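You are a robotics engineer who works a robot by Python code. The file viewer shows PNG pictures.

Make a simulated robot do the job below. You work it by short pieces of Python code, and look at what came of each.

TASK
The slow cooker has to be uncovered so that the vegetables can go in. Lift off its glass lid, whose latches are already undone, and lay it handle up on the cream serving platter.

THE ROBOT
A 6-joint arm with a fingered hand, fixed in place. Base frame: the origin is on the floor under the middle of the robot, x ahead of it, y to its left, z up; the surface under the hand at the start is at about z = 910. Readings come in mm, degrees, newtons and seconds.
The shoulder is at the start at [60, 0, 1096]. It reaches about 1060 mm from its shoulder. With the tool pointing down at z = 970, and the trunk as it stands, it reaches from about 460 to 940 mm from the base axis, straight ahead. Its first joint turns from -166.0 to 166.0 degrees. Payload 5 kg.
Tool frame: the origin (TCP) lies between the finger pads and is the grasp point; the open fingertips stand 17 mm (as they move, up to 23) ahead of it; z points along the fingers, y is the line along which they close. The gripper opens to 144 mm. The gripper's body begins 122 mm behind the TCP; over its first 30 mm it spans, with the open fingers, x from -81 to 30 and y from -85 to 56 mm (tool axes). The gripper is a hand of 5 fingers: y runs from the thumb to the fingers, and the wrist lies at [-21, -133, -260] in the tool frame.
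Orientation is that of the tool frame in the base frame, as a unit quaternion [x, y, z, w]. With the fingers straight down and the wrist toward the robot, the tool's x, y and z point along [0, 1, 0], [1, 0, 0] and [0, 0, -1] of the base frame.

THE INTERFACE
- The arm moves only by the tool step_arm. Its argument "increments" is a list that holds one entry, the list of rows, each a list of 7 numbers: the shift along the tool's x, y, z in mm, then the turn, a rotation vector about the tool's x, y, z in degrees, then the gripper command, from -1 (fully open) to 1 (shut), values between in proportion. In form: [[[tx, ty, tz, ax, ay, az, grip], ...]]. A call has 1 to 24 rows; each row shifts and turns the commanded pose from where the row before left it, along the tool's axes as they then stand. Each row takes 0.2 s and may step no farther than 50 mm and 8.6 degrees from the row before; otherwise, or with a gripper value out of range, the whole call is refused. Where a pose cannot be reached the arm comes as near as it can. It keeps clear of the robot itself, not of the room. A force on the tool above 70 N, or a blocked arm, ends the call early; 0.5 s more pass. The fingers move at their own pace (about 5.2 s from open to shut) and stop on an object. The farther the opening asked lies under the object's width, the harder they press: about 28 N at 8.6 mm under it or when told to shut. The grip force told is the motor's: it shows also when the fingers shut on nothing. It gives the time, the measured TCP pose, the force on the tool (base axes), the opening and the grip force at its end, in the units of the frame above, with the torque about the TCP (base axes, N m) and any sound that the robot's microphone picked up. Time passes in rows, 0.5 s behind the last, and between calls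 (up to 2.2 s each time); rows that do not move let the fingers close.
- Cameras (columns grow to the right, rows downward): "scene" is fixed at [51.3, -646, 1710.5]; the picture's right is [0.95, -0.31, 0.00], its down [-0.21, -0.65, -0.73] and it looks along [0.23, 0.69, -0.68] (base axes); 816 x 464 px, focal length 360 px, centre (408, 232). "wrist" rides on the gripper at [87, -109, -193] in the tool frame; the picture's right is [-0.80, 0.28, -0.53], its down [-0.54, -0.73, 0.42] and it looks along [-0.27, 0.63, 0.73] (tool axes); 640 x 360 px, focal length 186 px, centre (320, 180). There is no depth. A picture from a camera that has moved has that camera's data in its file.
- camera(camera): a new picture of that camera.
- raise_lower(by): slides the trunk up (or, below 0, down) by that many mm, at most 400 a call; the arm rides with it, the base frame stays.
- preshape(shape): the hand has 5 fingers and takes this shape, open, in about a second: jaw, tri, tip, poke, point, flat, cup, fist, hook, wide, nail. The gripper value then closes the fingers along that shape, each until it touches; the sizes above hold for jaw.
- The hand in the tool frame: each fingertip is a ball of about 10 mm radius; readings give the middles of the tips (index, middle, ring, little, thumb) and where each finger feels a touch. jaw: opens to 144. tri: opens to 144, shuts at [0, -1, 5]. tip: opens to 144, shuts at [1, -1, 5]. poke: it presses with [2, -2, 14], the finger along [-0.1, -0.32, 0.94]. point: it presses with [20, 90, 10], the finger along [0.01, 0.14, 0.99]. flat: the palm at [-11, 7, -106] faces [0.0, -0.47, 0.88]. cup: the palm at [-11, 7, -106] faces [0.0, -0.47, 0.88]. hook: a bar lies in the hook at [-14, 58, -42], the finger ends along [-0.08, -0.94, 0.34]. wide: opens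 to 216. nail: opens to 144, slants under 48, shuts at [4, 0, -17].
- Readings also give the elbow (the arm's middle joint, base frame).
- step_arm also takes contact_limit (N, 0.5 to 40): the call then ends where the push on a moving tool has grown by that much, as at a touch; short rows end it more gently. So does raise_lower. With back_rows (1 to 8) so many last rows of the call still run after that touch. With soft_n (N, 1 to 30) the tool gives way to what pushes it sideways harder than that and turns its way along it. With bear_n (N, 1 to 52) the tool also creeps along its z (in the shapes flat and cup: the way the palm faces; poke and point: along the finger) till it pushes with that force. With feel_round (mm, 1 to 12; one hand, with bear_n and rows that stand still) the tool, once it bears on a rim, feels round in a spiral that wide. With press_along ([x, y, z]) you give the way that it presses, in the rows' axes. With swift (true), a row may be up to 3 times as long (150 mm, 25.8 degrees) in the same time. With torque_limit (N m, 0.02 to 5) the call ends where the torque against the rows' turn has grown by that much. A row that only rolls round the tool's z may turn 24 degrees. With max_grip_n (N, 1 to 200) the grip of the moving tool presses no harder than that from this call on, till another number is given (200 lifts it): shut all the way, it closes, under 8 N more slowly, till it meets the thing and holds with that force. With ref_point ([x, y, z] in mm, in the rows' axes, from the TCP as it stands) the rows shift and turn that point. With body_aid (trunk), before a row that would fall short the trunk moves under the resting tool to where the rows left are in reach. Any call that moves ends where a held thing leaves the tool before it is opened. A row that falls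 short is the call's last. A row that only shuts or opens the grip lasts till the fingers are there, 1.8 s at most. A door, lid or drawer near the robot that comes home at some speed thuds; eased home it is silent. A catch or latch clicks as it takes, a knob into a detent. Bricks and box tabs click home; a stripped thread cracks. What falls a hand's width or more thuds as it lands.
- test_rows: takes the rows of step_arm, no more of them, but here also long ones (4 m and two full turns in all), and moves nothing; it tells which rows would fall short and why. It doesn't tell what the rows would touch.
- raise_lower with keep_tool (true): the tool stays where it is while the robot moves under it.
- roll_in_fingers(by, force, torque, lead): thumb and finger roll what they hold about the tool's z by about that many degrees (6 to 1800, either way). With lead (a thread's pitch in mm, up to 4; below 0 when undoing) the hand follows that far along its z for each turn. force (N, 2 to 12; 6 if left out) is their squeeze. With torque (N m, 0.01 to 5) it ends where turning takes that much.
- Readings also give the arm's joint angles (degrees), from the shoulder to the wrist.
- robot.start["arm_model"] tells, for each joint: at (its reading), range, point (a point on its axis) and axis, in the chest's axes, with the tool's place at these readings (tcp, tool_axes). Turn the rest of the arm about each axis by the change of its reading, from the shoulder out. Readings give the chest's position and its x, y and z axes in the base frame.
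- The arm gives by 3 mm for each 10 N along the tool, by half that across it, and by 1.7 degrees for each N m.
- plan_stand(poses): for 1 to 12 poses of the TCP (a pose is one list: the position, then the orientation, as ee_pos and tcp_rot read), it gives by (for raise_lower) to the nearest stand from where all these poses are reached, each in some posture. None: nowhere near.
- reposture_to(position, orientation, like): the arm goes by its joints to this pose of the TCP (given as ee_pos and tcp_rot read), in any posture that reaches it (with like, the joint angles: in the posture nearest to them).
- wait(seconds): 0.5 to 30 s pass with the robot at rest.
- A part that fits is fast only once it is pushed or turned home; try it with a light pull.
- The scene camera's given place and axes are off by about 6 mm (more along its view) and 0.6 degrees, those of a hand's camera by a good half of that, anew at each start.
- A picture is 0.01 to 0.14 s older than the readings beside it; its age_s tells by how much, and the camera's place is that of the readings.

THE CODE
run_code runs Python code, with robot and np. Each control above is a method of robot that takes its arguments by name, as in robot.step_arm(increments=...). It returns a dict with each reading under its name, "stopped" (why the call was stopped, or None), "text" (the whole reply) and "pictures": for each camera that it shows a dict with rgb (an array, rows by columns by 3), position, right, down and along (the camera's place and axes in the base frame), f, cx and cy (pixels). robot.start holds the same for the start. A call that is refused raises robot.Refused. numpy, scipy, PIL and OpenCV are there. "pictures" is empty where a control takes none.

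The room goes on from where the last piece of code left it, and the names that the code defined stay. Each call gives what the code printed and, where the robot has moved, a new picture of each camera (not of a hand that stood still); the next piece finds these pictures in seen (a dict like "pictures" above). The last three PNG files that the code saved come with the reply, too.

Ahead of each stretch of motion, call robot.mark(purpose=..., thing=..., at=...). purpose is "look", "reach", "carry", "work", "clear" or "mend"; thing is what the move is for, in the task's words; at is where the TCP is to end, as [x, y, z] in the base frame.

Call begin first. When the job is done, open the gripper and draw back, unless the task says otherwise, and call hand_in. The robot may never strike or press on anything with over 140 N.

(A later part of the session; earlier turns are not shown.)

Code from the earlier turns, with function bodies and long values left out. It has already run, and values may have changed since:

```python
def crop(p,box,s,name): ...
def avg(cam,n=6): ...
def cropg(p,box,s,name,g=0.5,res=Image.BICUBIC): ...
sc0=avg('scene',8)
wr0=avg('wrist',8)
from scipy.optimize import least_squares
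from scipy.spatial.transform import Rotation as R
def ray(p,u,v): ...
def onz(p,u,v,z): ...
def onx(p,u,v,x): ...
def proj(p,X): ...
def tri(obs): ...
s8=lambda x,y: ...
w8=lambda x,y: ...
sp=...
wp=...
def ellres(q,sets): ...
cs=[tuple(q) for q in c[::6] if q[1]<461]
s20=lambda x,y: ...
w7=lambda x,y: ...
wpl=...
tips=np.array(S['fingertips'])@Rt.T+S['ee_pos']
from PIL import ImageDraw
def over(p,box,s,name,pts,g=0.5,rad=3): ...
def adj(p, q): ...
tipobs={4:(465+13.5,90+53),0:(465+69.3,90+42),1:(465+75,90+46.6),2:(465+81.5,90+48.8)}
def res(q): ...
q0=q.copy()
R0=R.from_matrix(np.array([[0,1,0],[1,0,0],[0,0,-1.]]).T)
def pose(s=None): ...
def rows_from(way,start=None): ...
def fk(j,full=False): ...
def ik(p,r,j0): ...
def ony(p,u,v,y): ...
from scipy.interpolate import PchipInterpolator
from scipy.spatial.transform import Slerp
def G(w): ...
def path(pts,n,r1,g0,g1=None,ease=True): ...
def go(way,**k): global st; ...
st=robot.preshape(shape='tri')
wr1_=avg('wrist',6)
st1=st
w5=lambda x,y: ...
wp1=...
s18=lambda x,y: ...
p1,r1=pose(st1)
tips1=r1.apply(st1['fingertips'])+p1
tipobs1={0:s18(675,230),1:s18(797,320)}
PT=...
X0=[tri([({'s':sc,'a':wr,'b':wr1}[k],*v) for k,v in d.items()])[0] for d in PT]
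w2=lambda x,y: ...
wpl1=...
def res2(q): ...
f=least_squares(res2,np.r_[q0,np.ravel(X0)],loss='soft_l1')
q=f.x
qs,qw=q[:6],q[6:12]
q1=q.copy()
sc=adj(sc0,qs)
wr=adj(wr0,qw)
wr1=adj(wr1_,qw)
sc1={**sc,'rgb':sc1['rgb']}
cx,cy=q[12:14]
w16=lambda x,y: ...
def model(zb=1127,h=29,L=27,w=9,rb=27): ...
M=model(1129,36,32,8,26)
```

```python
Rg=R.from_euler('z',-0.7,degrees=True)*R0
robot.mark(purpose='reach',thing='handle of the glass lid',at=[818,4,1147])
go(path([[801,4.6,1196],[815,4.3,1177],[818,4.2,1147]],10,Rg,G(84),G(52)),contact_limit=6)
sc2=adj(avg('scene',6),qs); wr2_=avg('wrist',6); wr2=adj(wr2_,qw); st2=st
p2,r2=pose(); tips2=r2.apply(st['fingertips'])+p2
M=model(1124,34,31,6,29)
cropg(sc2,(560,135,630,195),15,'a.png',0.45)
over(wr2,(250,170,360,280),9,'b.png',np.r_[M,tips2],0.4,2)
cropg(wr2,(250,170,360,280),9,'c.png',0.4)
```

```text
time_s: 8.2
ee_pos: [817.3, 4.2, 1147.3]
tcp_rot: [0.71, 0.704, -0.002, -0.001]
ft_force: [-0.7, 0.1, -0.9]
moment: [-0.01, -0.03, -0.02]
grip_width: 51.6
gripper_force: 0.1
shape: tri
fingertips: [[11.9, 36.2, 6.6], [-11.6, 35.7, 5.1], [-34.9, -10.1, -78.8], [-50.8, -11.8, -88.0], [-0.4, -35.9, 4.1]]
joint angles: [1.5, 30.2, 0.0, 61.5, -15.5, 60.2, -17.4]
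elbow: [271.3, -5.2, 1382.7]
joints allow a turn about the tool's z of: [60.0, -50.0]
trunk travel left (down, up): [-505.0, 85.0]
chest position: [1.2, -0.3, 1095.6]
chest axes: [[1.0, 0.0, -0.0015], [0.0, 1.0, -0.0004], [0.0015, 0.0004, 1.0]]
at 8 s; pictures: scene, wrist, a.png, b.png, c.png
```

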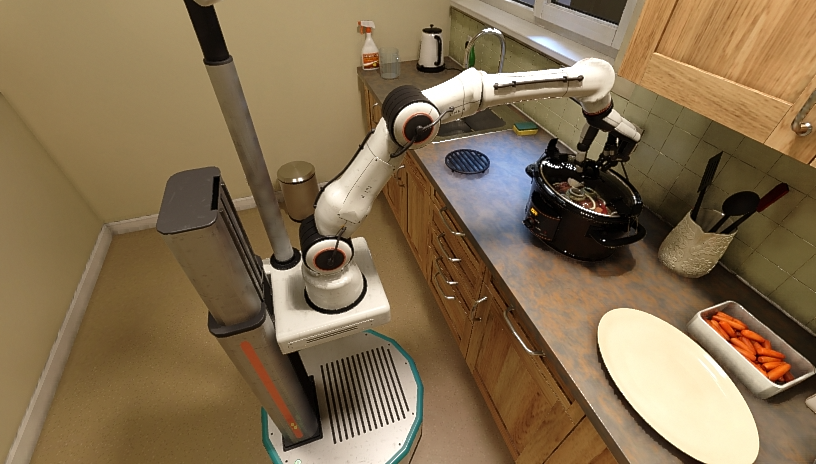

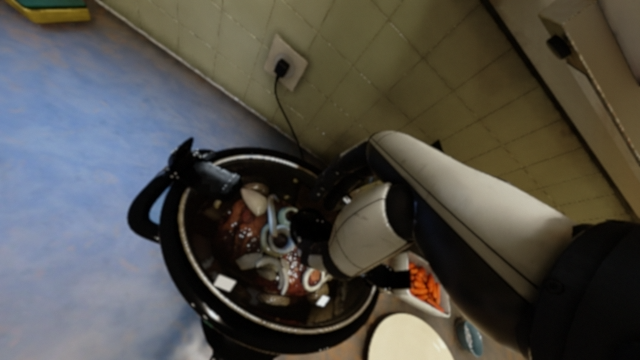

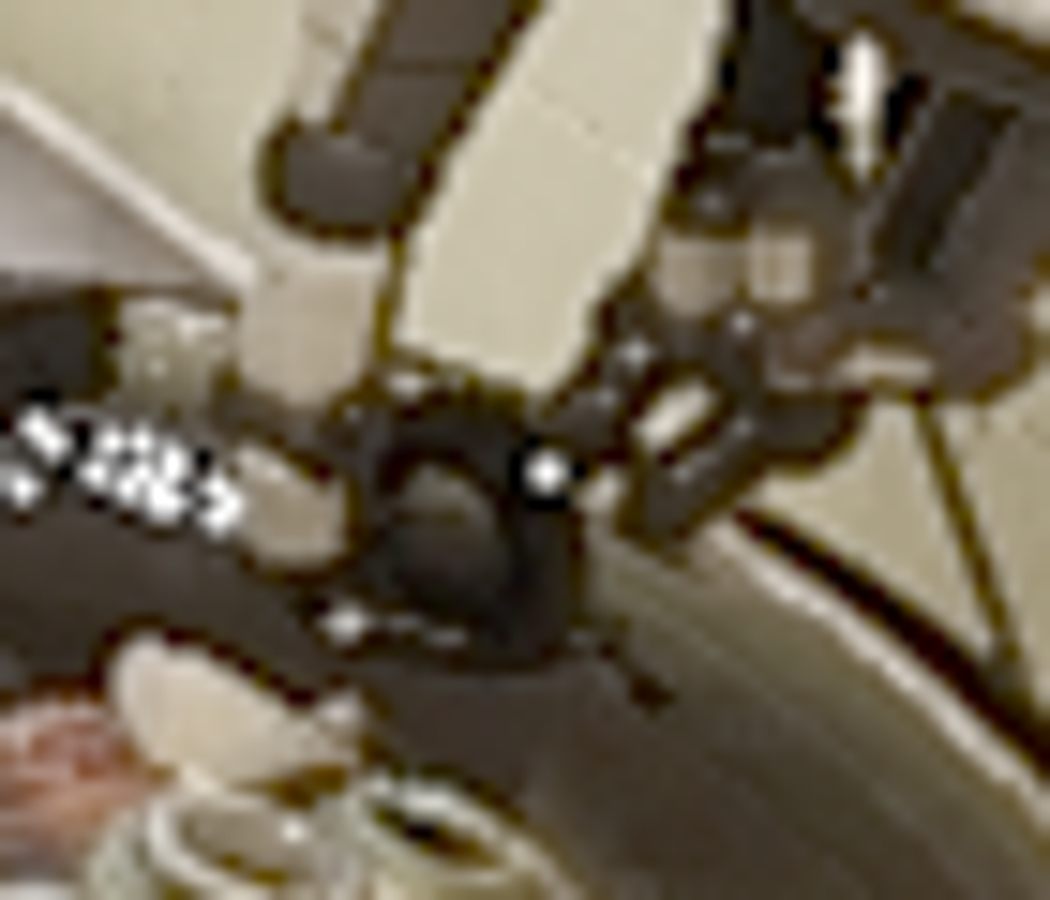

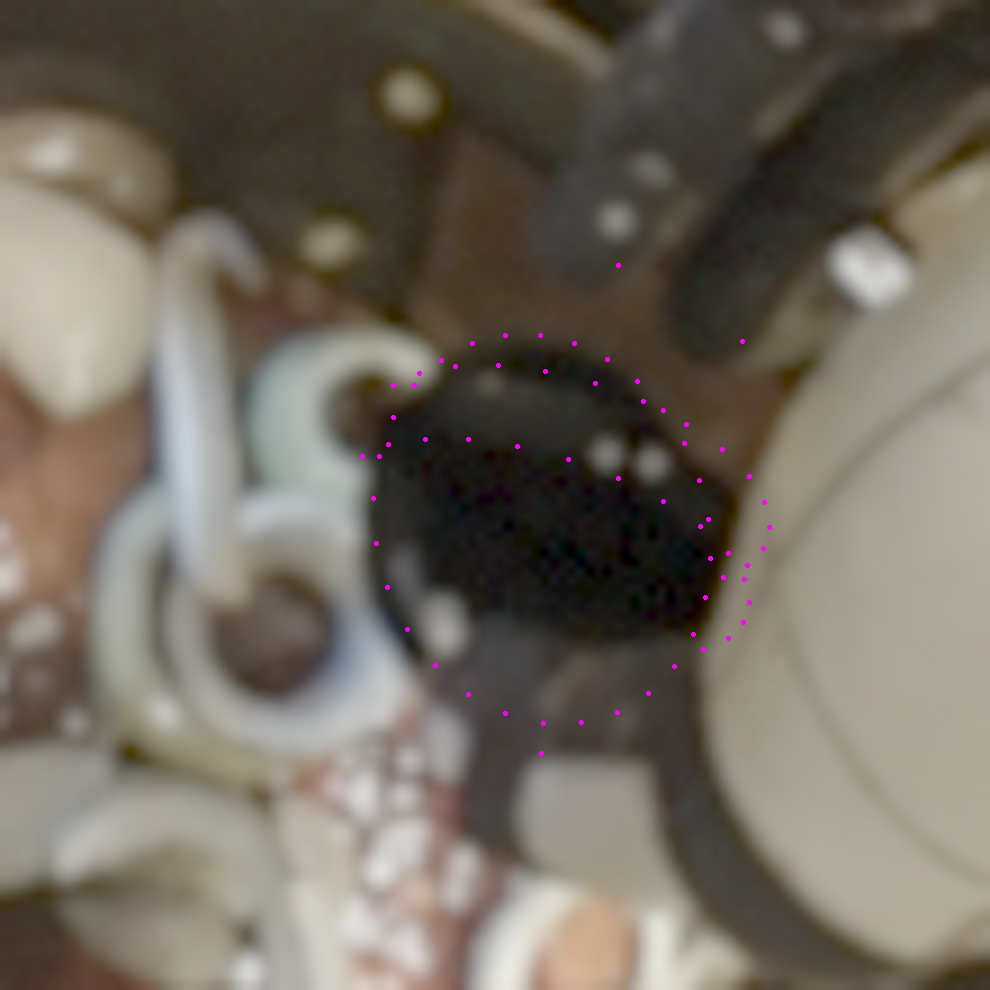

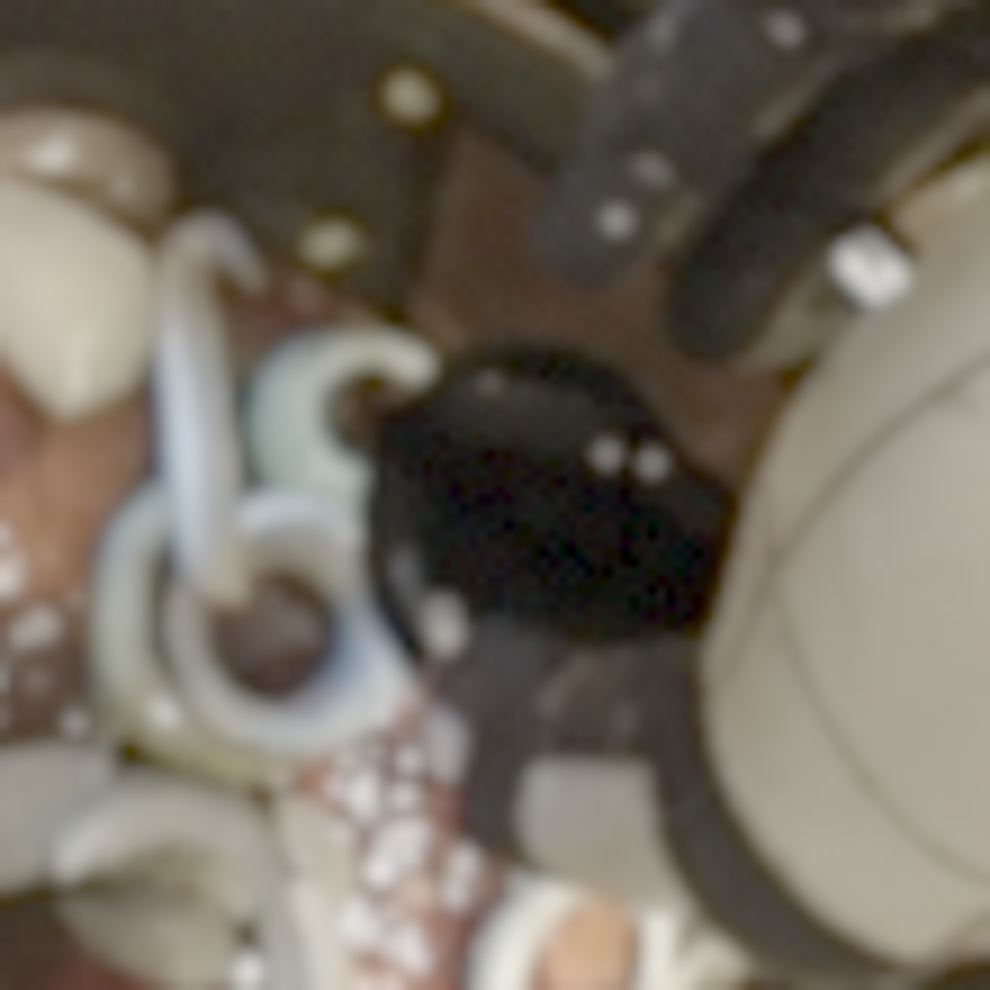

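```python
w9=lambda x,y:(250+x/9,170+y/9)
from scipy.ndimage import map_coordinates
def ridge(p,e,angs,span=9):
    cx_,cy_,z,a,b,th=e; out=[]; g=np.asarray(p['rgb']).mean(2)
    for t in np.radians(angs):
        d=np.linspace(-span,span,61)
        l=(a+d)*np.sin(t); s=(b+d)*np.cos(t)
        X=np.c_[cx_+s*np.cos(th)-l*np.sin(th),cy_+s*np.sin(th)+l*np.cos(th),z+0*d]
        uv=proj(p,X); v=map_coordinates(g,[uv[:,1]-.5,uv[:,0]-.5],order=3); out.append(tuple(uv[np.argmax(v)]))
    return out
wp2=ridge(wr2,q1[12:18],list(range(30,72,8))+list(range(108,240,10)),6)
im=cropg(wr2,(120,120,460,360),3,'c.png',0.5); d=ImageDraw.Draw(im)
for u,v in wp2: x=(u-120)*3;y=(v-120)*3; d.ellipse([x-2,y-2,x+2,y+2],fill=(255,0,255))
im.save('c.png')
wt=[('c',tips2[0],w9(587,235)),('c',tips2[1],w9(714,307)),('b',tips1[0],w5(591,488)),('b',tips1[1],w5(658,527)),('a',tips[0],w8(692,545))]
def und(uv,p,k):
    x=(uv[0]-p['cx'])/p['f'];y=(uv[1]-p['cy'])/p['f'];s=1+k*(x*x+y*y);return (p['cx']+x*s*p['f'],p['cy']+y*s*p['f'])
PT[2]['c']=(282,68); PT[1]['c']=(193,137)
def res3(q,usek):
    C=dict(s=adj(sc0,q[:6]),a=adj(wr0,q[6:12]),b=adj(wr1_,q[6:12]),c=adj(wr2_,q[6:12]));r=[]
    K=dict(s=q[-2],a=q[-1],b=q[-1],c=q[-1])
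    U=lambda k,v:und(v,C[k],K[k]); UL=lambda k,L:(C[k],[U(k,v) for v in L])
    r+=list(q[:3]/[4,4,7])+list(q[3:6]/0.45)+list(q[6:9]/2.5)+list(q[9:12]/0.27)+list(q[-2:]/(0.03 if usek else 1e-5))
    for i,d in enumerate(PT):
        for k,v in d.items(): r+=list((proj(C[k],q[24+3*i:27+3*i])[0]-U(k,v))/0.7)
    for i,uv in tipobs.items(): r+=list((proj(C['s'],tips[i])[0]-U('s',uv))/0.8)
    for i,uv in tipobs1.items(): r+=list((proj(C['s'],tips1[i])[0]-U('s',uv))/0.6)
    for k,X,uv in wt: r+=list((proj(C[k],X)[0]-U(k,uv))/1.0)
    r+=list(ellres(q[12:18],[UL('s',sp),UL('a',wp)])/2.5)+list(ellres(q[12:18],[UL('b',wp1),UL('c',wp2)])/1.5)
    r+=list(ellres(q[18:24],[UL('s',cs[::3]),UL('a',wpl),UL('b',wpl1)])/3)
    return np.array(r)
for usek in (0,1):
    f=least_squares(res3,np.r_[q1,0,0],loss='soft_l1',args=(usek,),x_scale='jac')
    q=f.x; print('cost',f.cost,q[:12].round(2),q[-2:]); print(q[12:17].round(1),np.degrees(q[17])); print(q[18:23].round(1),np.degrees(q[23])); print(q[24:36].reshape(-1,3).round(0))
    if usek: qk=q.copy()
    else: qn=q.copy()
print(f.fun.round(1))
```

```text
cost 47.899641484464354 [-1.58  4.11  3.09  0.09  0.57  0.72  4.03 -2.26 -3.68 -0.11 -0.38 -0.03] [ 1.85267042e-08 -6.95416611e-09]
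[8.137e+02 2.000e-01 1.096e+03 1.542e+02 1.083e+02] -0.5838175957535962
[ 706.7 -491.3  935.4  181.7  126.4] -2.986632534618145
[[ 662.    2. 1026.]
 [ 827.  171. 1148.]
 [1129.  184. 1096.]
 [ 820.   36. 1388.]]
cost 46.423780985649636 [ 0.31  3.3  10.68  0.2   0.5   0.94  3.56 -2.42 -4.71 -0.15 -0.29 -0.08] [0.01674493 0.00030986]
[8.1310e+02 2.0000e-01 1.0965e+03 1.5430e+02 1.0840e+02] -0.5892677225561375
[ 705.9 -492.5  936.4  182.9  126.7] -2.5653522554667316
[[ 660.    3. 1027.]
 [ 827.  171. 1148.]
 [1132.  184. 1095.]
 [ 822.   35. 1388.]]
[ 0.1  0.8  1.5  0.4  1.1  2.1  1.4 -1.  -1.9 -0.5 -1.1 -0.3  0.6  0.
 -0.1  0.   0.1 -0.1  0.1 -0.7 -0.4 -0.4 -1.6 -0.3  1.   0.6 -0.2  0.1
 -0.2  0.4 -0.  -0.5  0.2  0.1 -0.  -0.5  0.4  1.7 -0.2 -0.3 -0.   1.7
  0.3 -0.5 -0.1  1.2  0.5 -1.  -0.3  1.2  0.9 -2.1  1.   1.2 -0.5 -0.6
  0.2  0.3 -0.1 -0.2 -0.5  2.5  0.2 -0.4  1.   0.1 -0.1 -0.5  0.3 -0.
 -0.2 -0.2 -0.6  0.8 -0.2 -0.7  0.7 -0.3  0.2  0.1 -0.4  0.1  0.6  0.5
 -0.5 -0.3  0.3  0.5  0.5 -1.3  0.  -0.1  0.4  0.1 -0.4 -0.5  0.2  0.6
 -0.2 -1.8 -0.  -0.1 -0.4 -0.8  0.2  0.9  0.8  1.1 -0.2  0.5  0.4  0.8
  0.7  0.3 -0.4 -0.9 -0.1 -0.3 -0.7 -0.7 -0.4 -0.4 -0.6 -1.  -0.9 -0.6
  0.1 -0.2  0.   0.3  1.1  1.3  0.8 -0.8 -0.7 -0.7 -0.5 -0.4 -0.3  0.6
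  0.8  0.8  0.8  0.8 -5.2  0.6  0.5  0.3  0.3  0.   0.3  0.3  0.1 -0.1
 -0.7 -0.9 -1.2 -0.5 -0.5 -0.5 -1.  -0.6 -0.7 -0.6 -0.5 -0.7 -1.1 -0.5
 -0.8 -0.7 -0.2 -0.8 -0.2 -0.8  0.2  1.5  2.1  1.6  1.3  1.1  0.5 -0.1
  0.3  1.1  0.8  0.6  0.9 -0.2  0.2  1.1  1.2  0.8  0.1  0.8  0.4  0.2
 -0. ]
at 8 s; pictures: c.png
```

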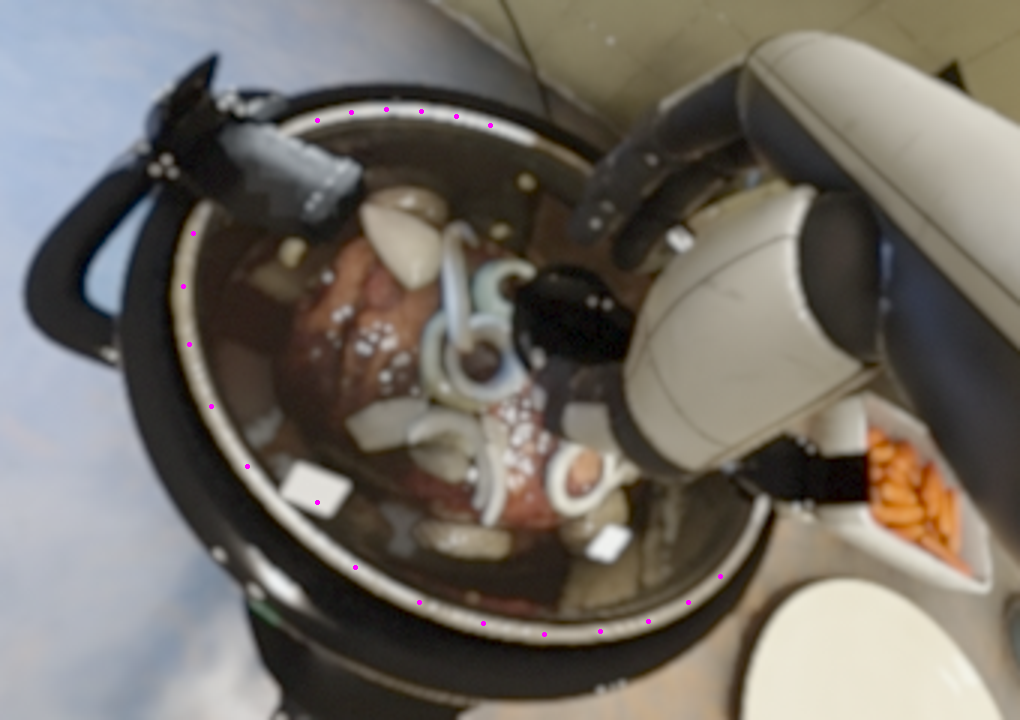

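```python
qs,qw=qn[:6],qn[6:12]; cx,cy=qn[12:14]
sc=adj(sc0,qs); sc2={**sc,'rgb':sc2['rgb']}; sc1={**sc,'rgb':sc1['rgb']}; wr2=adj(wr2_,qw); wr1=adj(wr1_,qw)
t=np.linspace(0,np.pi,15); a=np.linspace(0,2*np.pi,30)
M=np.r_[np.c_[cx+0*t,cy+26*np.cos(t),1128+27*np.sin(t)],np.c_[cx+29*np.cos(a),cy+29*np.sin(a),1127+0*a]]
over(sc,(560,135,630,195),15,'a.png',M,0.45)
over(wr2,(250,170,360,280),9,'b.png',np.r_[M,tips2],0.4,2)
```

```text
at 8 s; pictures: a.png, b.png
```

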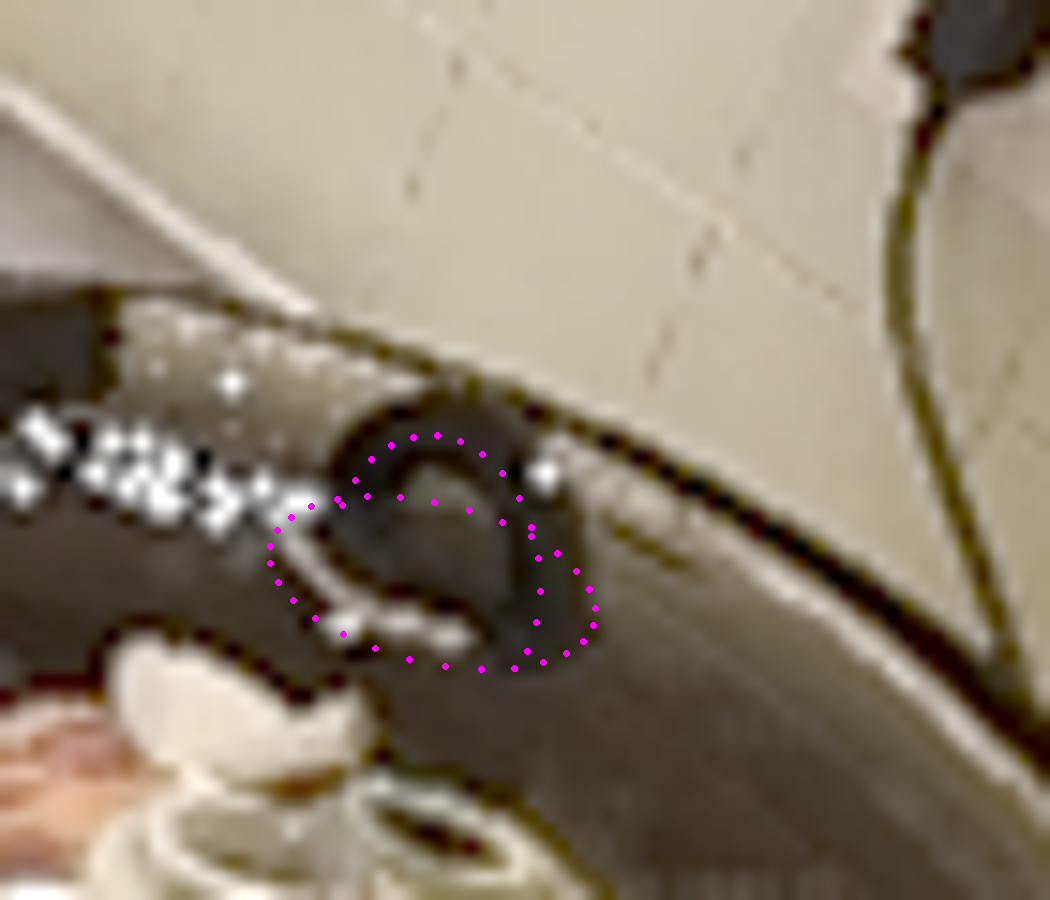

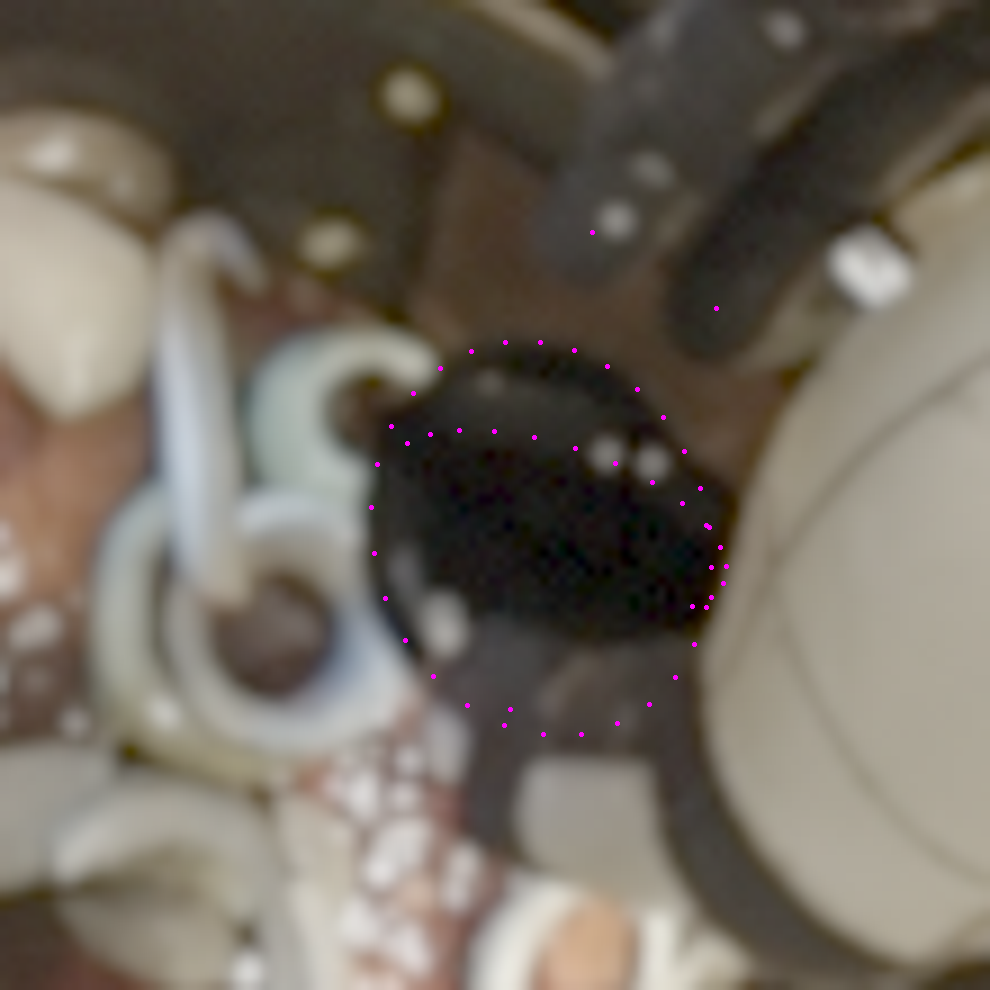

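```python
pg=np.array([814.7,0.6,1152.5])
robot.mark(purpose='reach',thing='handle of the glass lid',at=pg.tolist())
way=path([pg],3,Rg,1.0,ease=False)+[(pg,Rg,1.0)]*8
go(way)
sc3=adj(avg('scene',4),qs); wr3=adj(avg('wrist',4),qw); st3=st
cropg(sc3,(560,135,630,195),15,'a.png',0.45)
cropg(wr3,(120,120,460,360),3,'c.png',0.5)
```

```text
time_s: 11.5
ee_pos: [816.7, -0.3, 1152.9]
tcp_rot: [0.714, 0.7, -0.002, 0.001]
ft_force: [-0.1, -0.5, -0.5]
mean force: [-0.38, -0.24, 0.1]
moment: [0.03, -0.03, -0.01]
grip_width: 1.6
gripper_force: 27.6
shape: tri
fingertips: [[12.8, 9.2, 4.9], [-10.7, 9.1, 5.7], [-35.6, -8.1, -91.9], [-52.5, -8.8, -99.4], [-0.2, -12.9, 4.2]]
touch: [[12.9, 2.6, 4.8], [-12.0, 2.5, 3.5], -, -, [0.8, -6.5, 1.5]]
joint angles: [1.7, 29.7, 0.0, 61.5, -15.9, 60.5, -17.1]
elbow: [271.2, -3.8, 1384.6]
joints allow a turn about the tool's z of: [60.0, -50.0]
trunk travel left (down, up): [-505.0, 85.0]
chest position: [1.2, -0.4, 1095.6]
chest axes: [[1.0, 0.0, -0.0016], [0.0, 1.0, -0.0003], [0.0016, 0.0003, 1.0]]
at 12 s; pictures: scene, wrist, a.png, c.png
```

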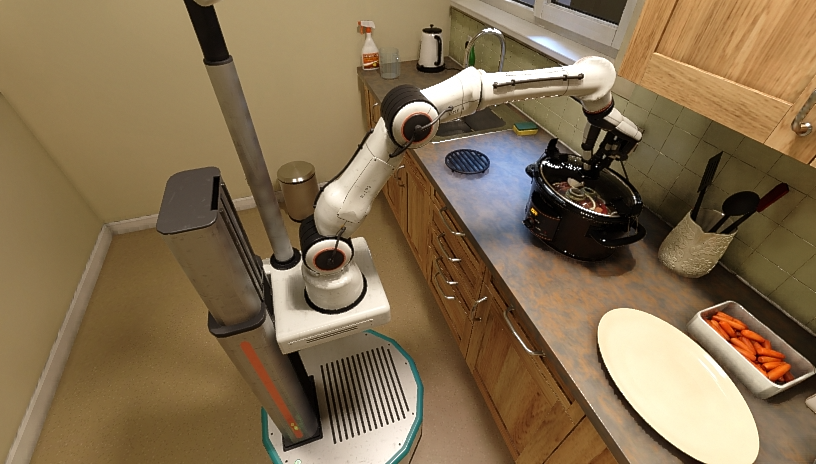

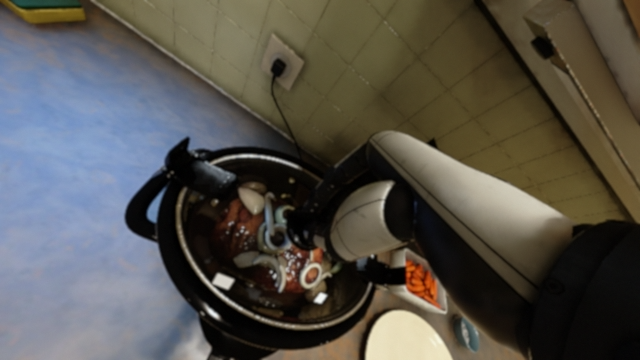

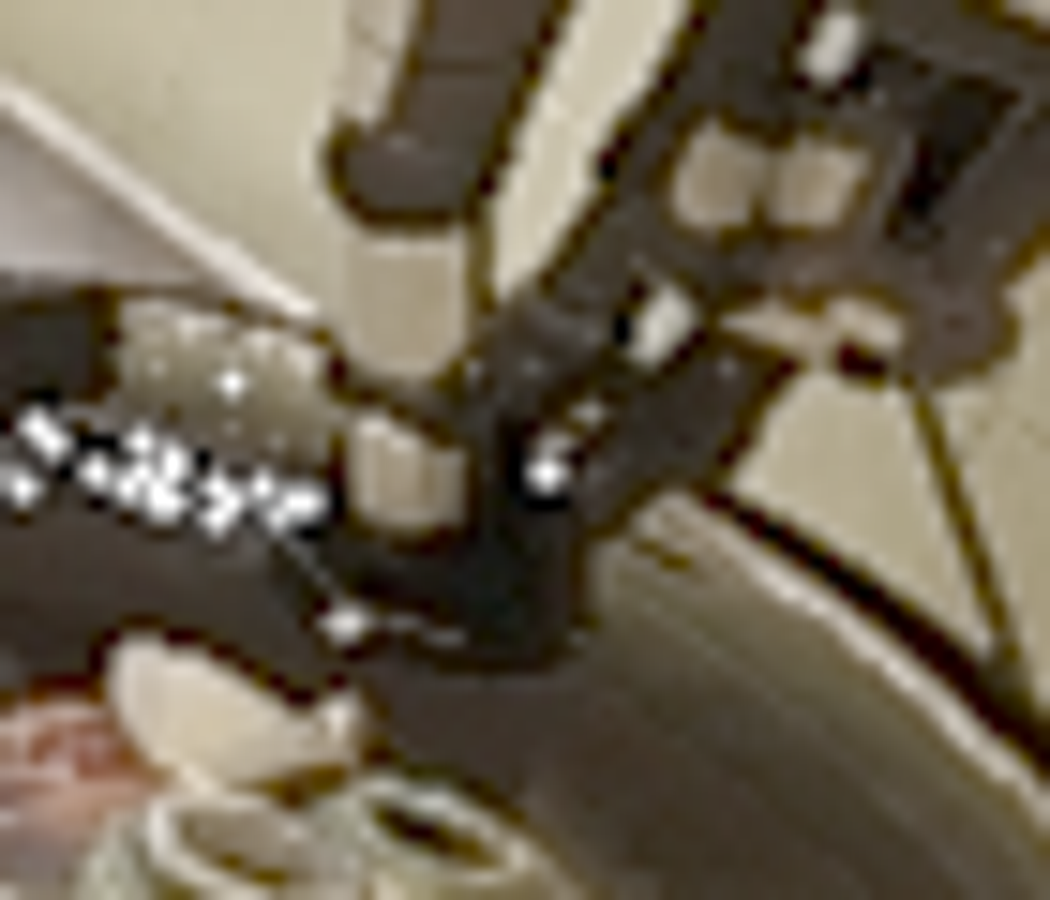

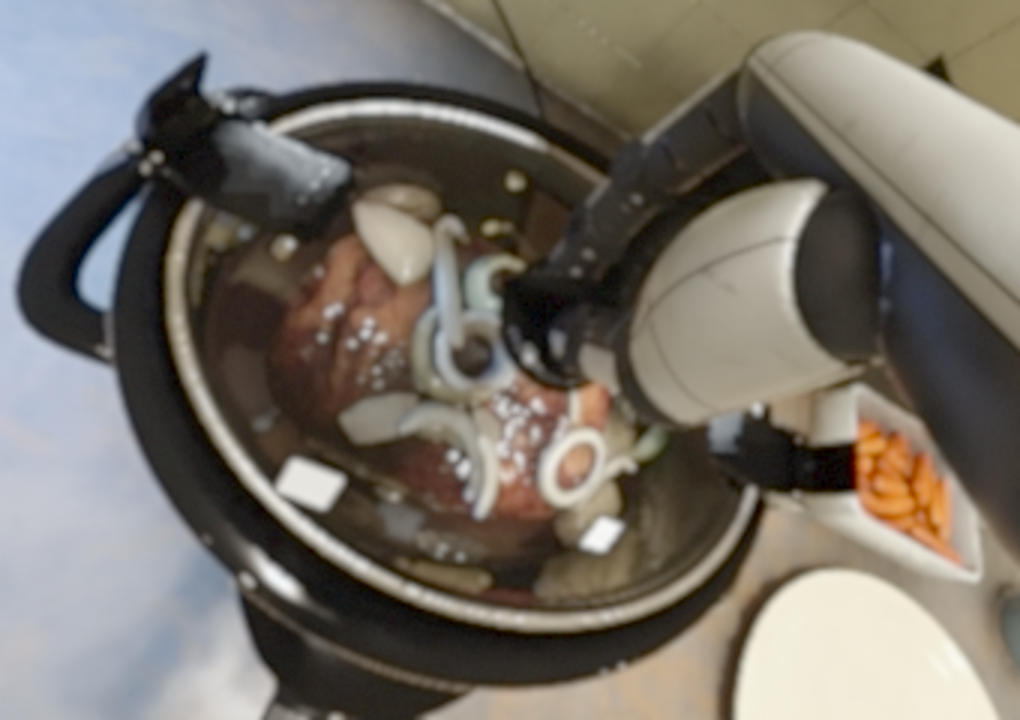

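```python
p3,r3=pose()
robot.mark(purpose='carry',thing='glass lid to the cream serving platter',at=[708,-491,980])
go(path([p3+[0,0,32]],7,r3,1.0),contact_limit=30)
sc4=adj(avg('scene',4),qs); wr4=adj(avg('wrist',4),qw); st4=st
cropg(sc4,(510,100,680,270),6,'a.png',0.45)
cropg(wr4,(120,120,460,360),3,'c.png',0.5)
```

```text
time_s: 13.6
ee_pos: [816.3, 1.4, 1187.0]
tcp_rot: [0.714, 0.7, -0.002, 0.0]
ft_force: [-0.9, 0.2, -9.4]
moment: [-0.03, -0.06, -0.01]
grip_width: 1.7
gripper_force: 27.5
shape: tri
fingertips: [[12.9, 10.3, 5.1], [-9.8, 10.1, 5.2], [-36.1, -5.9, -93.2], [-53.0, -8.1, -99.9], [0.6, -11.7, 3.9]]
touch: [[12.8, 3.1, 5.0], [-10.6, 2.9, 3.9], -, -, [1.6, -5.1, 2.2]]
joint angles: [1.7, 30.4, 0.0, 55.7, -17.9, 66.8, -19.1]
elbow: [272.3, -6.9, 1382.4]
joints allow a turn about the tool's z of: [60.0, -40.0]
trunk travel left (down, up): [-505.0, 85.0]
chest position: [2.8, -0.0, 1094.3]
chest axes: [[1.0, 0.0, -0.0021], [0.0, 1.0, -0.0004], [0.0021, 0.0004, 1.0]]
at 14 s; pictures: scene, wrist, a.png, c.png
```

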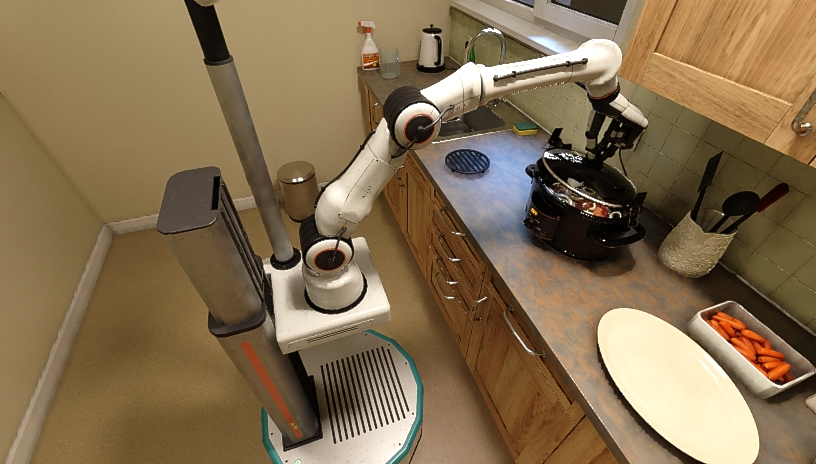

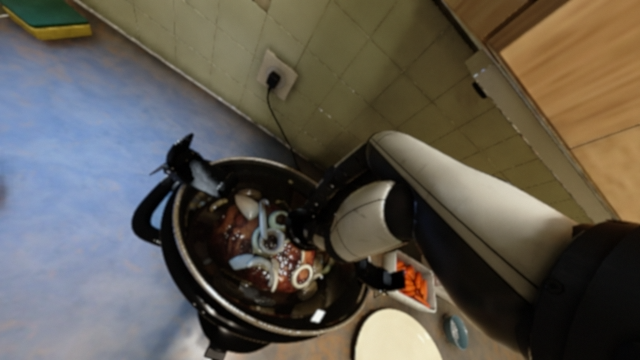

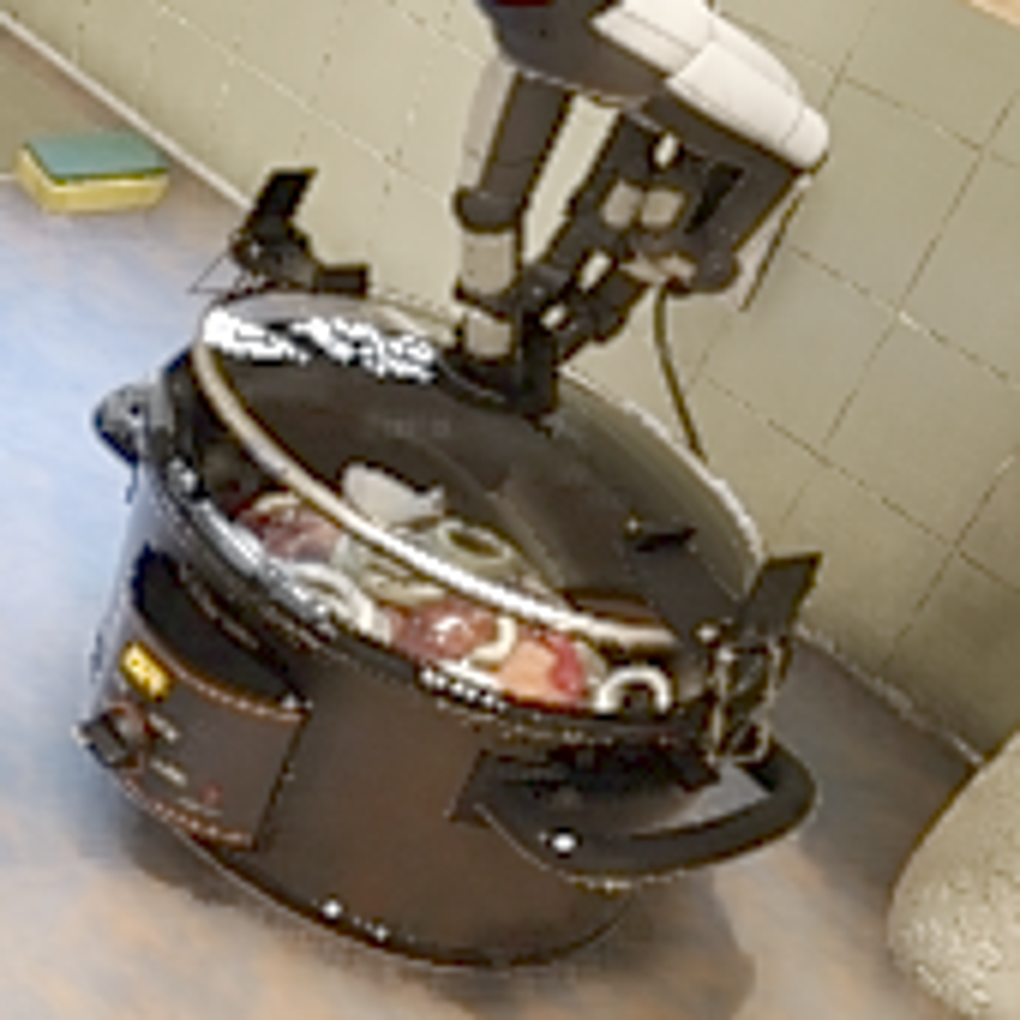

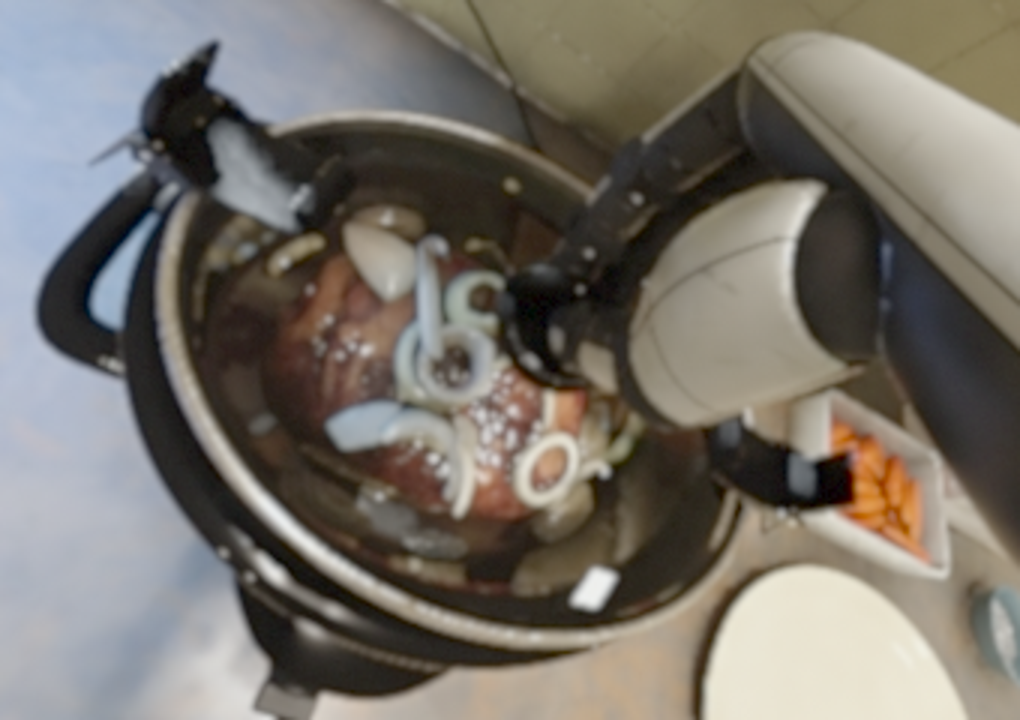

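```python
A_,B_=qn[15],qn[16]
def lidpts(x,t):
    Rl=R.from_rotvec(np.radians(x[3:6])); return Rl.apply(np.c_[B_*np.cos(t),A_*np.sin(t),0*t])+x[:3]
def lidres(x,sets):
    Rl=R.from_rotvec(np.radians(x[3:6])); r=[]
    for p,pts in sets:
        uv=proj(p,lidpts(x,np.linspace(0,2*np.pi,721)))
        for q_ in pts:
            d=np.linalg.norm(uv[:-1]-q_,axis=1); i=d.argmin(); tt=uv[i+1]-uv[i]; tt/=np.linalg.norm(tt); e=np.array(q_)-uv[i]
            r.append(tt[0]*e[1]-tt[1]*e[0])
    return np.array(r)
w3=lambda x,y:(120+x/3,120+y/3); s6=lambda x,y:(510+x/6,100+y/6)
wp4=[w3(*q) for q in [(290,130),(340,119),(400,118),(460,128),(520,152),(570,180),(180,215),(166,270),(173,340),(202,415),(255,495),(320,557),(400,605),(480,631),(560,639),(630,623),(690,585),(730,520)]]
sp4=[s6(*q) for q in [(201,360),(218,405),(262,455),(330,507),(400,550),(480,590),(560,620),(620,635),(665,638),(755,545),(730,495),(690,452),(640,412),(350,302),(290,294),(245,302)]]
f=least_squares(lidres,[815,0,1130,0,5,0],args=([(wr4,wp4),(sc4,sp4)],),diff_step=None,x_scale=[1,1,1,.5,.5,.5]); print(f.x.round(1),f.fun.round(1)); L4=f.x
for nm,s_ in (('w',[(wr4,wp4)]),('s',[(sc4,sp4)])):
    g=least_squares(lambda x:np.r_[lidres(x,s_),0.3*(x[5]+0.6)],L4);print(nm,g.x.round(1))
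print(lidpts(L4,np.radians([0,90,180,270])).round(0))
print('wire far',tri([(sc4,*s6(200,291)),(wr4,*w3(90,163))]),'wire near',tri([(sc4,*s6(740,757)),(wr4,*w3(768,528))]))
print('levers',tri([(sc4,*s6(315,171)),(wr4,*w3(217,43))]),tri([(sc4,*s6(820,555)),(wr4,*w3(850,453))]))
print([onx(sc4,*s6(*q_),808).round(0) for q_ in [(200,291),(740,757)]])
```

```text
[ 8.0900e+02  3.5000e+00  1.1261e+03 -1.0000e+00  4.4000e+00 -2.6000e+00] [-1.  -0.5  0.2  0.9  0.4  0.3  0.7  0.2 -0.9 -1.2 -0.1  0.9  1.4  1.2
  1.3 -0.1 -1.5 -3.  -1.1 -0.7 -0.9 -1.3 -1.3 -0.9 -0.2  0.3  0.4  0.2
  0.9  0.9  0.9 -1.6 -1.1 -1.4]
w [ 8.0790e+02  3.0000e-01  1.1267e+03  2.8000e+00  4.7000e+00 -6.0000e-01]
s [ 8.2300e+02  9.7000e+00  1.1167e+03 -1.0000e+00  4.4000e+00 -6.0000e-01]
[[ 9.170e+02 -1.000e+00  1.118e+03]
 [ 8.160e+02  1.570e+02  1.123e+03]
 [ 7.010e+02  8.000e+00  1.134e+03]
 [ 8.020e+02 -1.500e+02  1.129e+03]]
wire far (array([ 800.5,  196.7, 1103.7]), [3.0, 3.0]) wire near (array([ 792.5, -199. , 1101.2]), [3.1, 3.1])
levers (array([ 833.1,  171.8, 1179.7]), [0.3, 0.3]) (array([ 820.2, -171.1, 1179.4]), [1.4, 1.4])
[array([ 808.,  201., 1099.]), array([ 808., -192., 1092.])]
at 14 s; pictures: none, as the robot has not moved
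```

```python
p4,r4=pose()
dR=R.from_euler('z',-1.8,degrees=True)*R.from_euler('y',-4.5,degrees=True)
Rp=dR*r4
off=dR.apply(np.array([808.5,1.5,1126.5])-p4); print('lid centre from TCP',off)
pc=np.array([707.5,-491.0]); tgt=np.r_[pc-off[:2],1040]
way=path([[801,-6,1207],[762,-62,1223],[705,-200,1223],[678,-330,1205],[686,-435,1140],[704,-483,1075],tgt],24,Rp,1.0)
rw=np.array(rows_from(way)); print(np.linalg.norm(rw[:,:3],axis=1).round(0))
t=robot.test_rows(increments=[rw.tolist()])['text']; print(t)
if t.startswith('every row'):
    robot.mark(purpose='carry',thing='glass lid to the cream serving platter',at=[float(tgt[0]),float(tgt[1]),985])
    go(way)
    sc5=adj(avg('scene',4),qs); wr5=adj(avg('wrist',4),qw); st5=st
    cropg(sc5,(570,230,816,464),4,'a.png',0.7)
    cropg(wr5,(120,100,460,360),3,'c.png',0.7)
```

```text
lid centre from TCP [ -3.02454412   0.1950995  -60.92547964]
[11. 13. 14. 21. 26. 26. 29. 32. 34. 35. 36. 37. 37. 34. 34. 35. 33. 28.
 27. 25. 20. 16. 14. 10.]
every row is in reach
fingertips at the last pose, as now bent (base frame): [[723.0, -480.0, 1030.0], [722.0, -503.0, 1031.0], [697.0, -528.0, 1128.0], [694.0, -545.0, 1134.0], [701.0, -491.0, 1031.0]]
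time_s: 19.5
ee_pos: [713.7, -492.9, 1036.6]
tcp_rot: [0.724, 0.689, 0.027, 0.026]
ft_force: [0.8, -0.3, -8.9]
moment: [0.02, 0.0, 0.01]
grip_width: 1.1
gripper_force: 28.2
shape: tri
fingertips: [[11.1, 10.3, 5.4], [-10.8, 9.2, 5.2], [-36.1, -5.9, -93.2], [-53.0, -8.1, -99.9], [0.4, -13.3, 4.0]]
touch: [[10.6, 3.6, 5.2], [-11.1, 2.2, 3.8], -, -, [0.7, -6.0, 1.7]]
joint angles: [45.4, 50.5, 0.0, 45.4, 14.9, 65.6, -72.1]
elbow: [271.1, -213.2, 1291.2]
joints allow a turn about the tool's z of: [100.0, -10.0]
trunk travel left (down, up): [-505.0, 85.0]
chest position: [1.9, -1.9, 1095.5]
chest axes: [[1.0, 0.0, -0.0018], [0.0, 1.0, 0.0015], [0.0018, -0.0015, 1.0]]
at 20 s; pictures: scene, wrist, a.png, c.png
```

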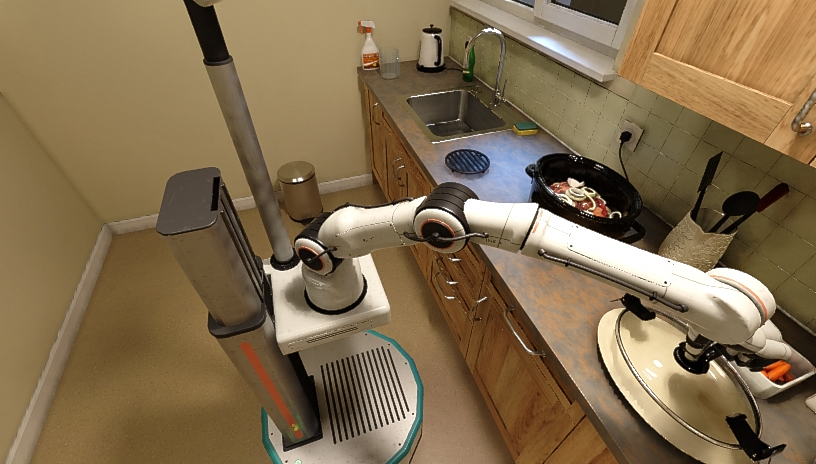

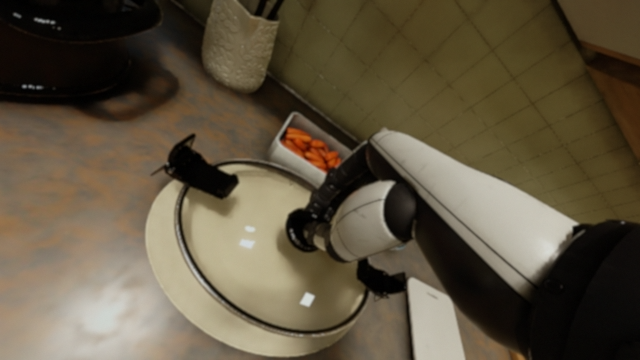

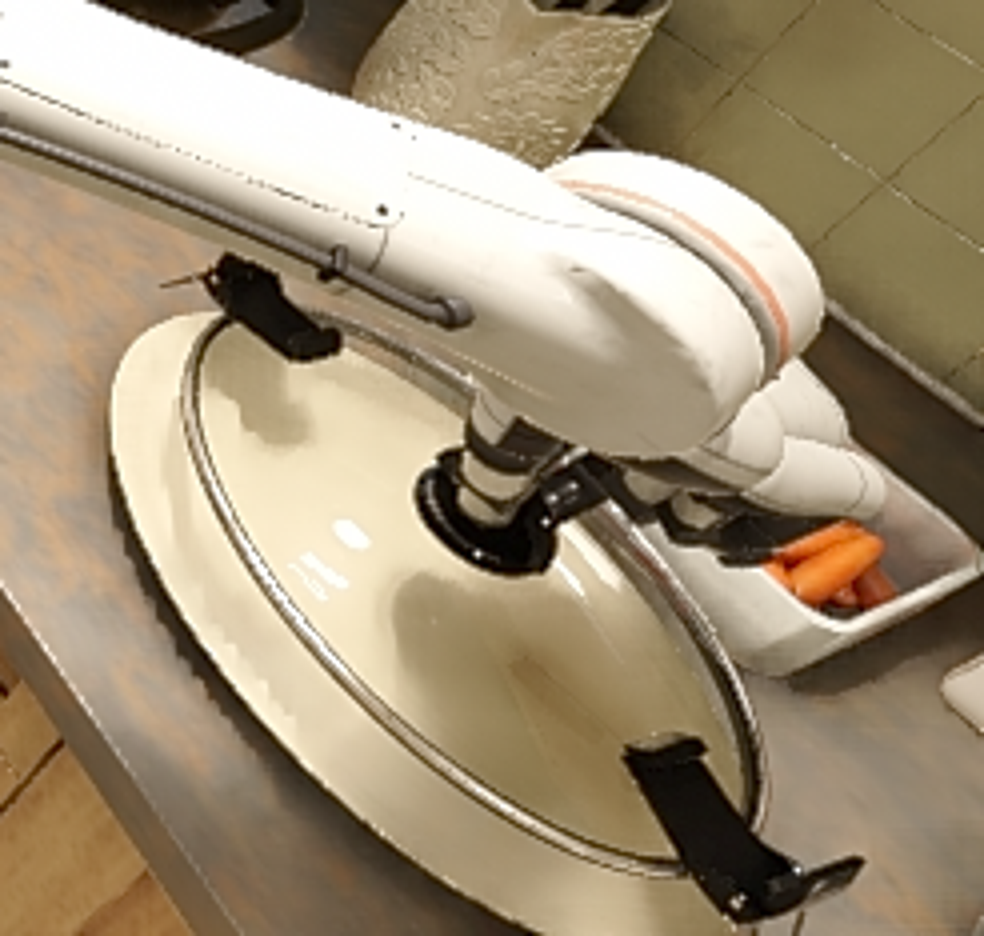

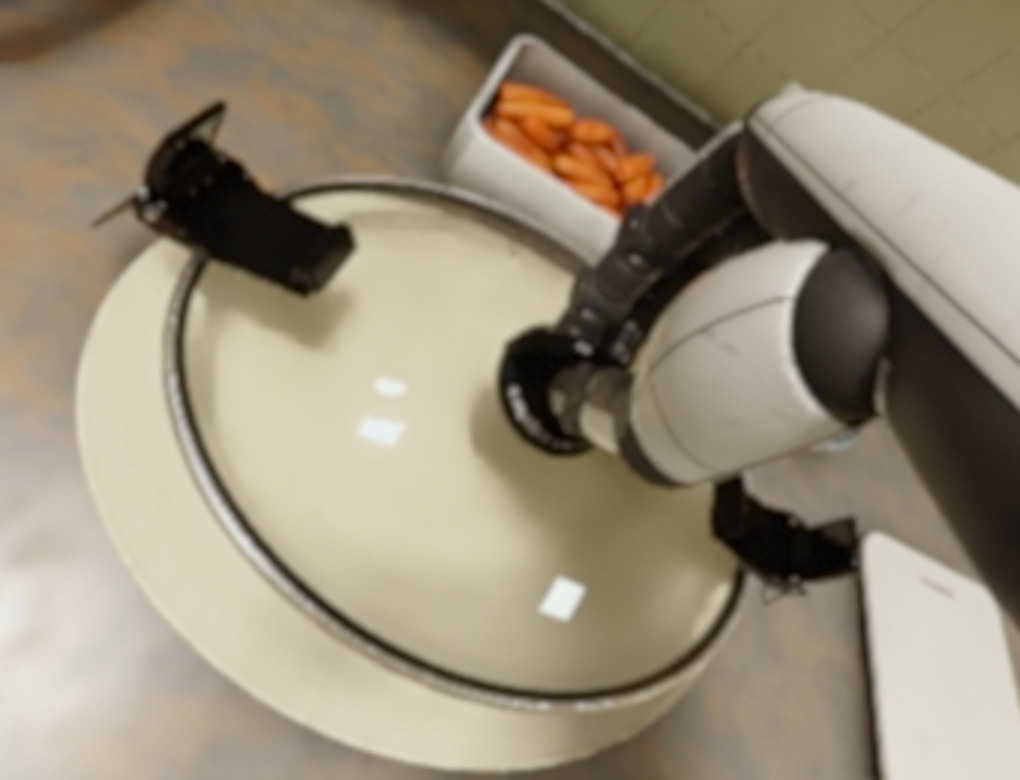

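```python
w3b=lambda x,y:(120+x/3,100+y/3); s4=lambda x,y:(570+x/4,230+y/4)
wp5=[w3b(*q) for q in [(300,191),(350,181),(410,184),(470,200),(530,230),(190,272),(173,330),(177,400),(203,472),(250,545),(320,615),(400,664),(480,694),(560,704),(630,694),(690,657),(730,605)]]
sp5=[s4(*q) for q in [(205,338),(190,385),(197,440),(228,520),(280,600),(340,678),(420,755),(500,812),(580,852),(650,870),(760,800),(748,725),(710,650),(660,575),(420,355),(370,332)]]
f=least_squares(lidres,[710,-490,975,0,0,-2],args=([(wr5,wp5),(sc5,sp5)],)); print('lid',f.x.round(1),f.fun.round(1)); L5=f.x
for nm,s_ in (('w',[(wr5,wp5)]),('s',[(sc5,sp5)])):
    g=least_squares(lambda x:np.r_[lidres(x,s_),0.3*(x[5]+2.5),1*(x[2]-975.5)],L5);print(nm,g.x.round(1))
wpl5=[w3b(*q) for q in [(150,245),(110,290),(85,345),(76,410),(88,485),(125,565),(185,637),(260,697),(350,742),(440,768),(520,771),(590,757),(650,724)]]
g=least_squares(ellres,[707,-490,935,182,126,0],args=([(sc,cs[::3]),(wr5,wpl5)],));print('platter',g.x.round(1),np.degrees(g.x[5]),g.fun.round(1))
for z in (928,935):
  for nm,s_ in (('w',[(wr5,wpl5)]),('s',[(sc,cs)])):
    g=least_squares(lambda q:np.r_[ellres([q[0],q[1],z,q[2],q[3],q[4]],s_),q[2]/q[3]*100-143.5],[707,-490,182,126,0]); print(nm,z,g.x.round(1),np.degrees(g.x[4]).round(1))
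print('wire',tri([(sc5,*s4(165,287)),(wr5,*w3b(96,222))]))
```

```text
lid [ 711.4 -493.4  975.9    2.5    2.6   -3.1] [-0.2  0.5  0.5  0.1 -1.2  0.8  0.6  0.1 -0.3 -0.3  0.  -0.3  0.   0.2
  0.6 -0.5 -0.2 -0.8 -0.4 -0.3  0.  -0.3  0.6  0.8  0.5 -0.1 -0.6  1.
  0.8 -0.3 -0.5 -0.  -0.6]
w [ 711.3 -492.7  975.6    2.8    3.6   -3.5]
s [ 711.6 -494.2  975.4    1.8    2.6   -3.8]
platter [ 7.030e+02 -4.914e+02  9.400e+02  1.788e+02  1.236e+02 -1.000e-01] -3.749270106056553 [-0.4 -1.8 -1.6 -2.1  0.4  0.7  0.8 -0.7  0.6  0.  -0.4  0.3 -0.  -0.8
  0.9  0.2  0.1  1.  -1.3 -0.2 -2.4  2.5  1.7  1.1  0.9  0.7  0.5 -0.1
 -0.3 -0.5  0.4  0.4  0.4 -0.9]
w 928 [ 7.087e+02 -4.927e+02  1.867e+02  1.300e+02 -1.000e-01] -4.9
s 928 [ 7.133e+02 -4.896e+02  1.804e+02  1.256e+02 -1.000e-01] -3.8
w 935 [ 7.061e+02 -4.905e+02  1.823e+02  1.269e+02 -1.000e-01] -4.9
s 935 [ 7.073e+02 -4.910e+02  1.788e+02  1.244e+02 -1.000e-01] -3.8
wire (array([ 713.9, -294.9,  950.9]), [1.8, 1.8])
at 20 s; pictures: none, as the robot has not moved
```

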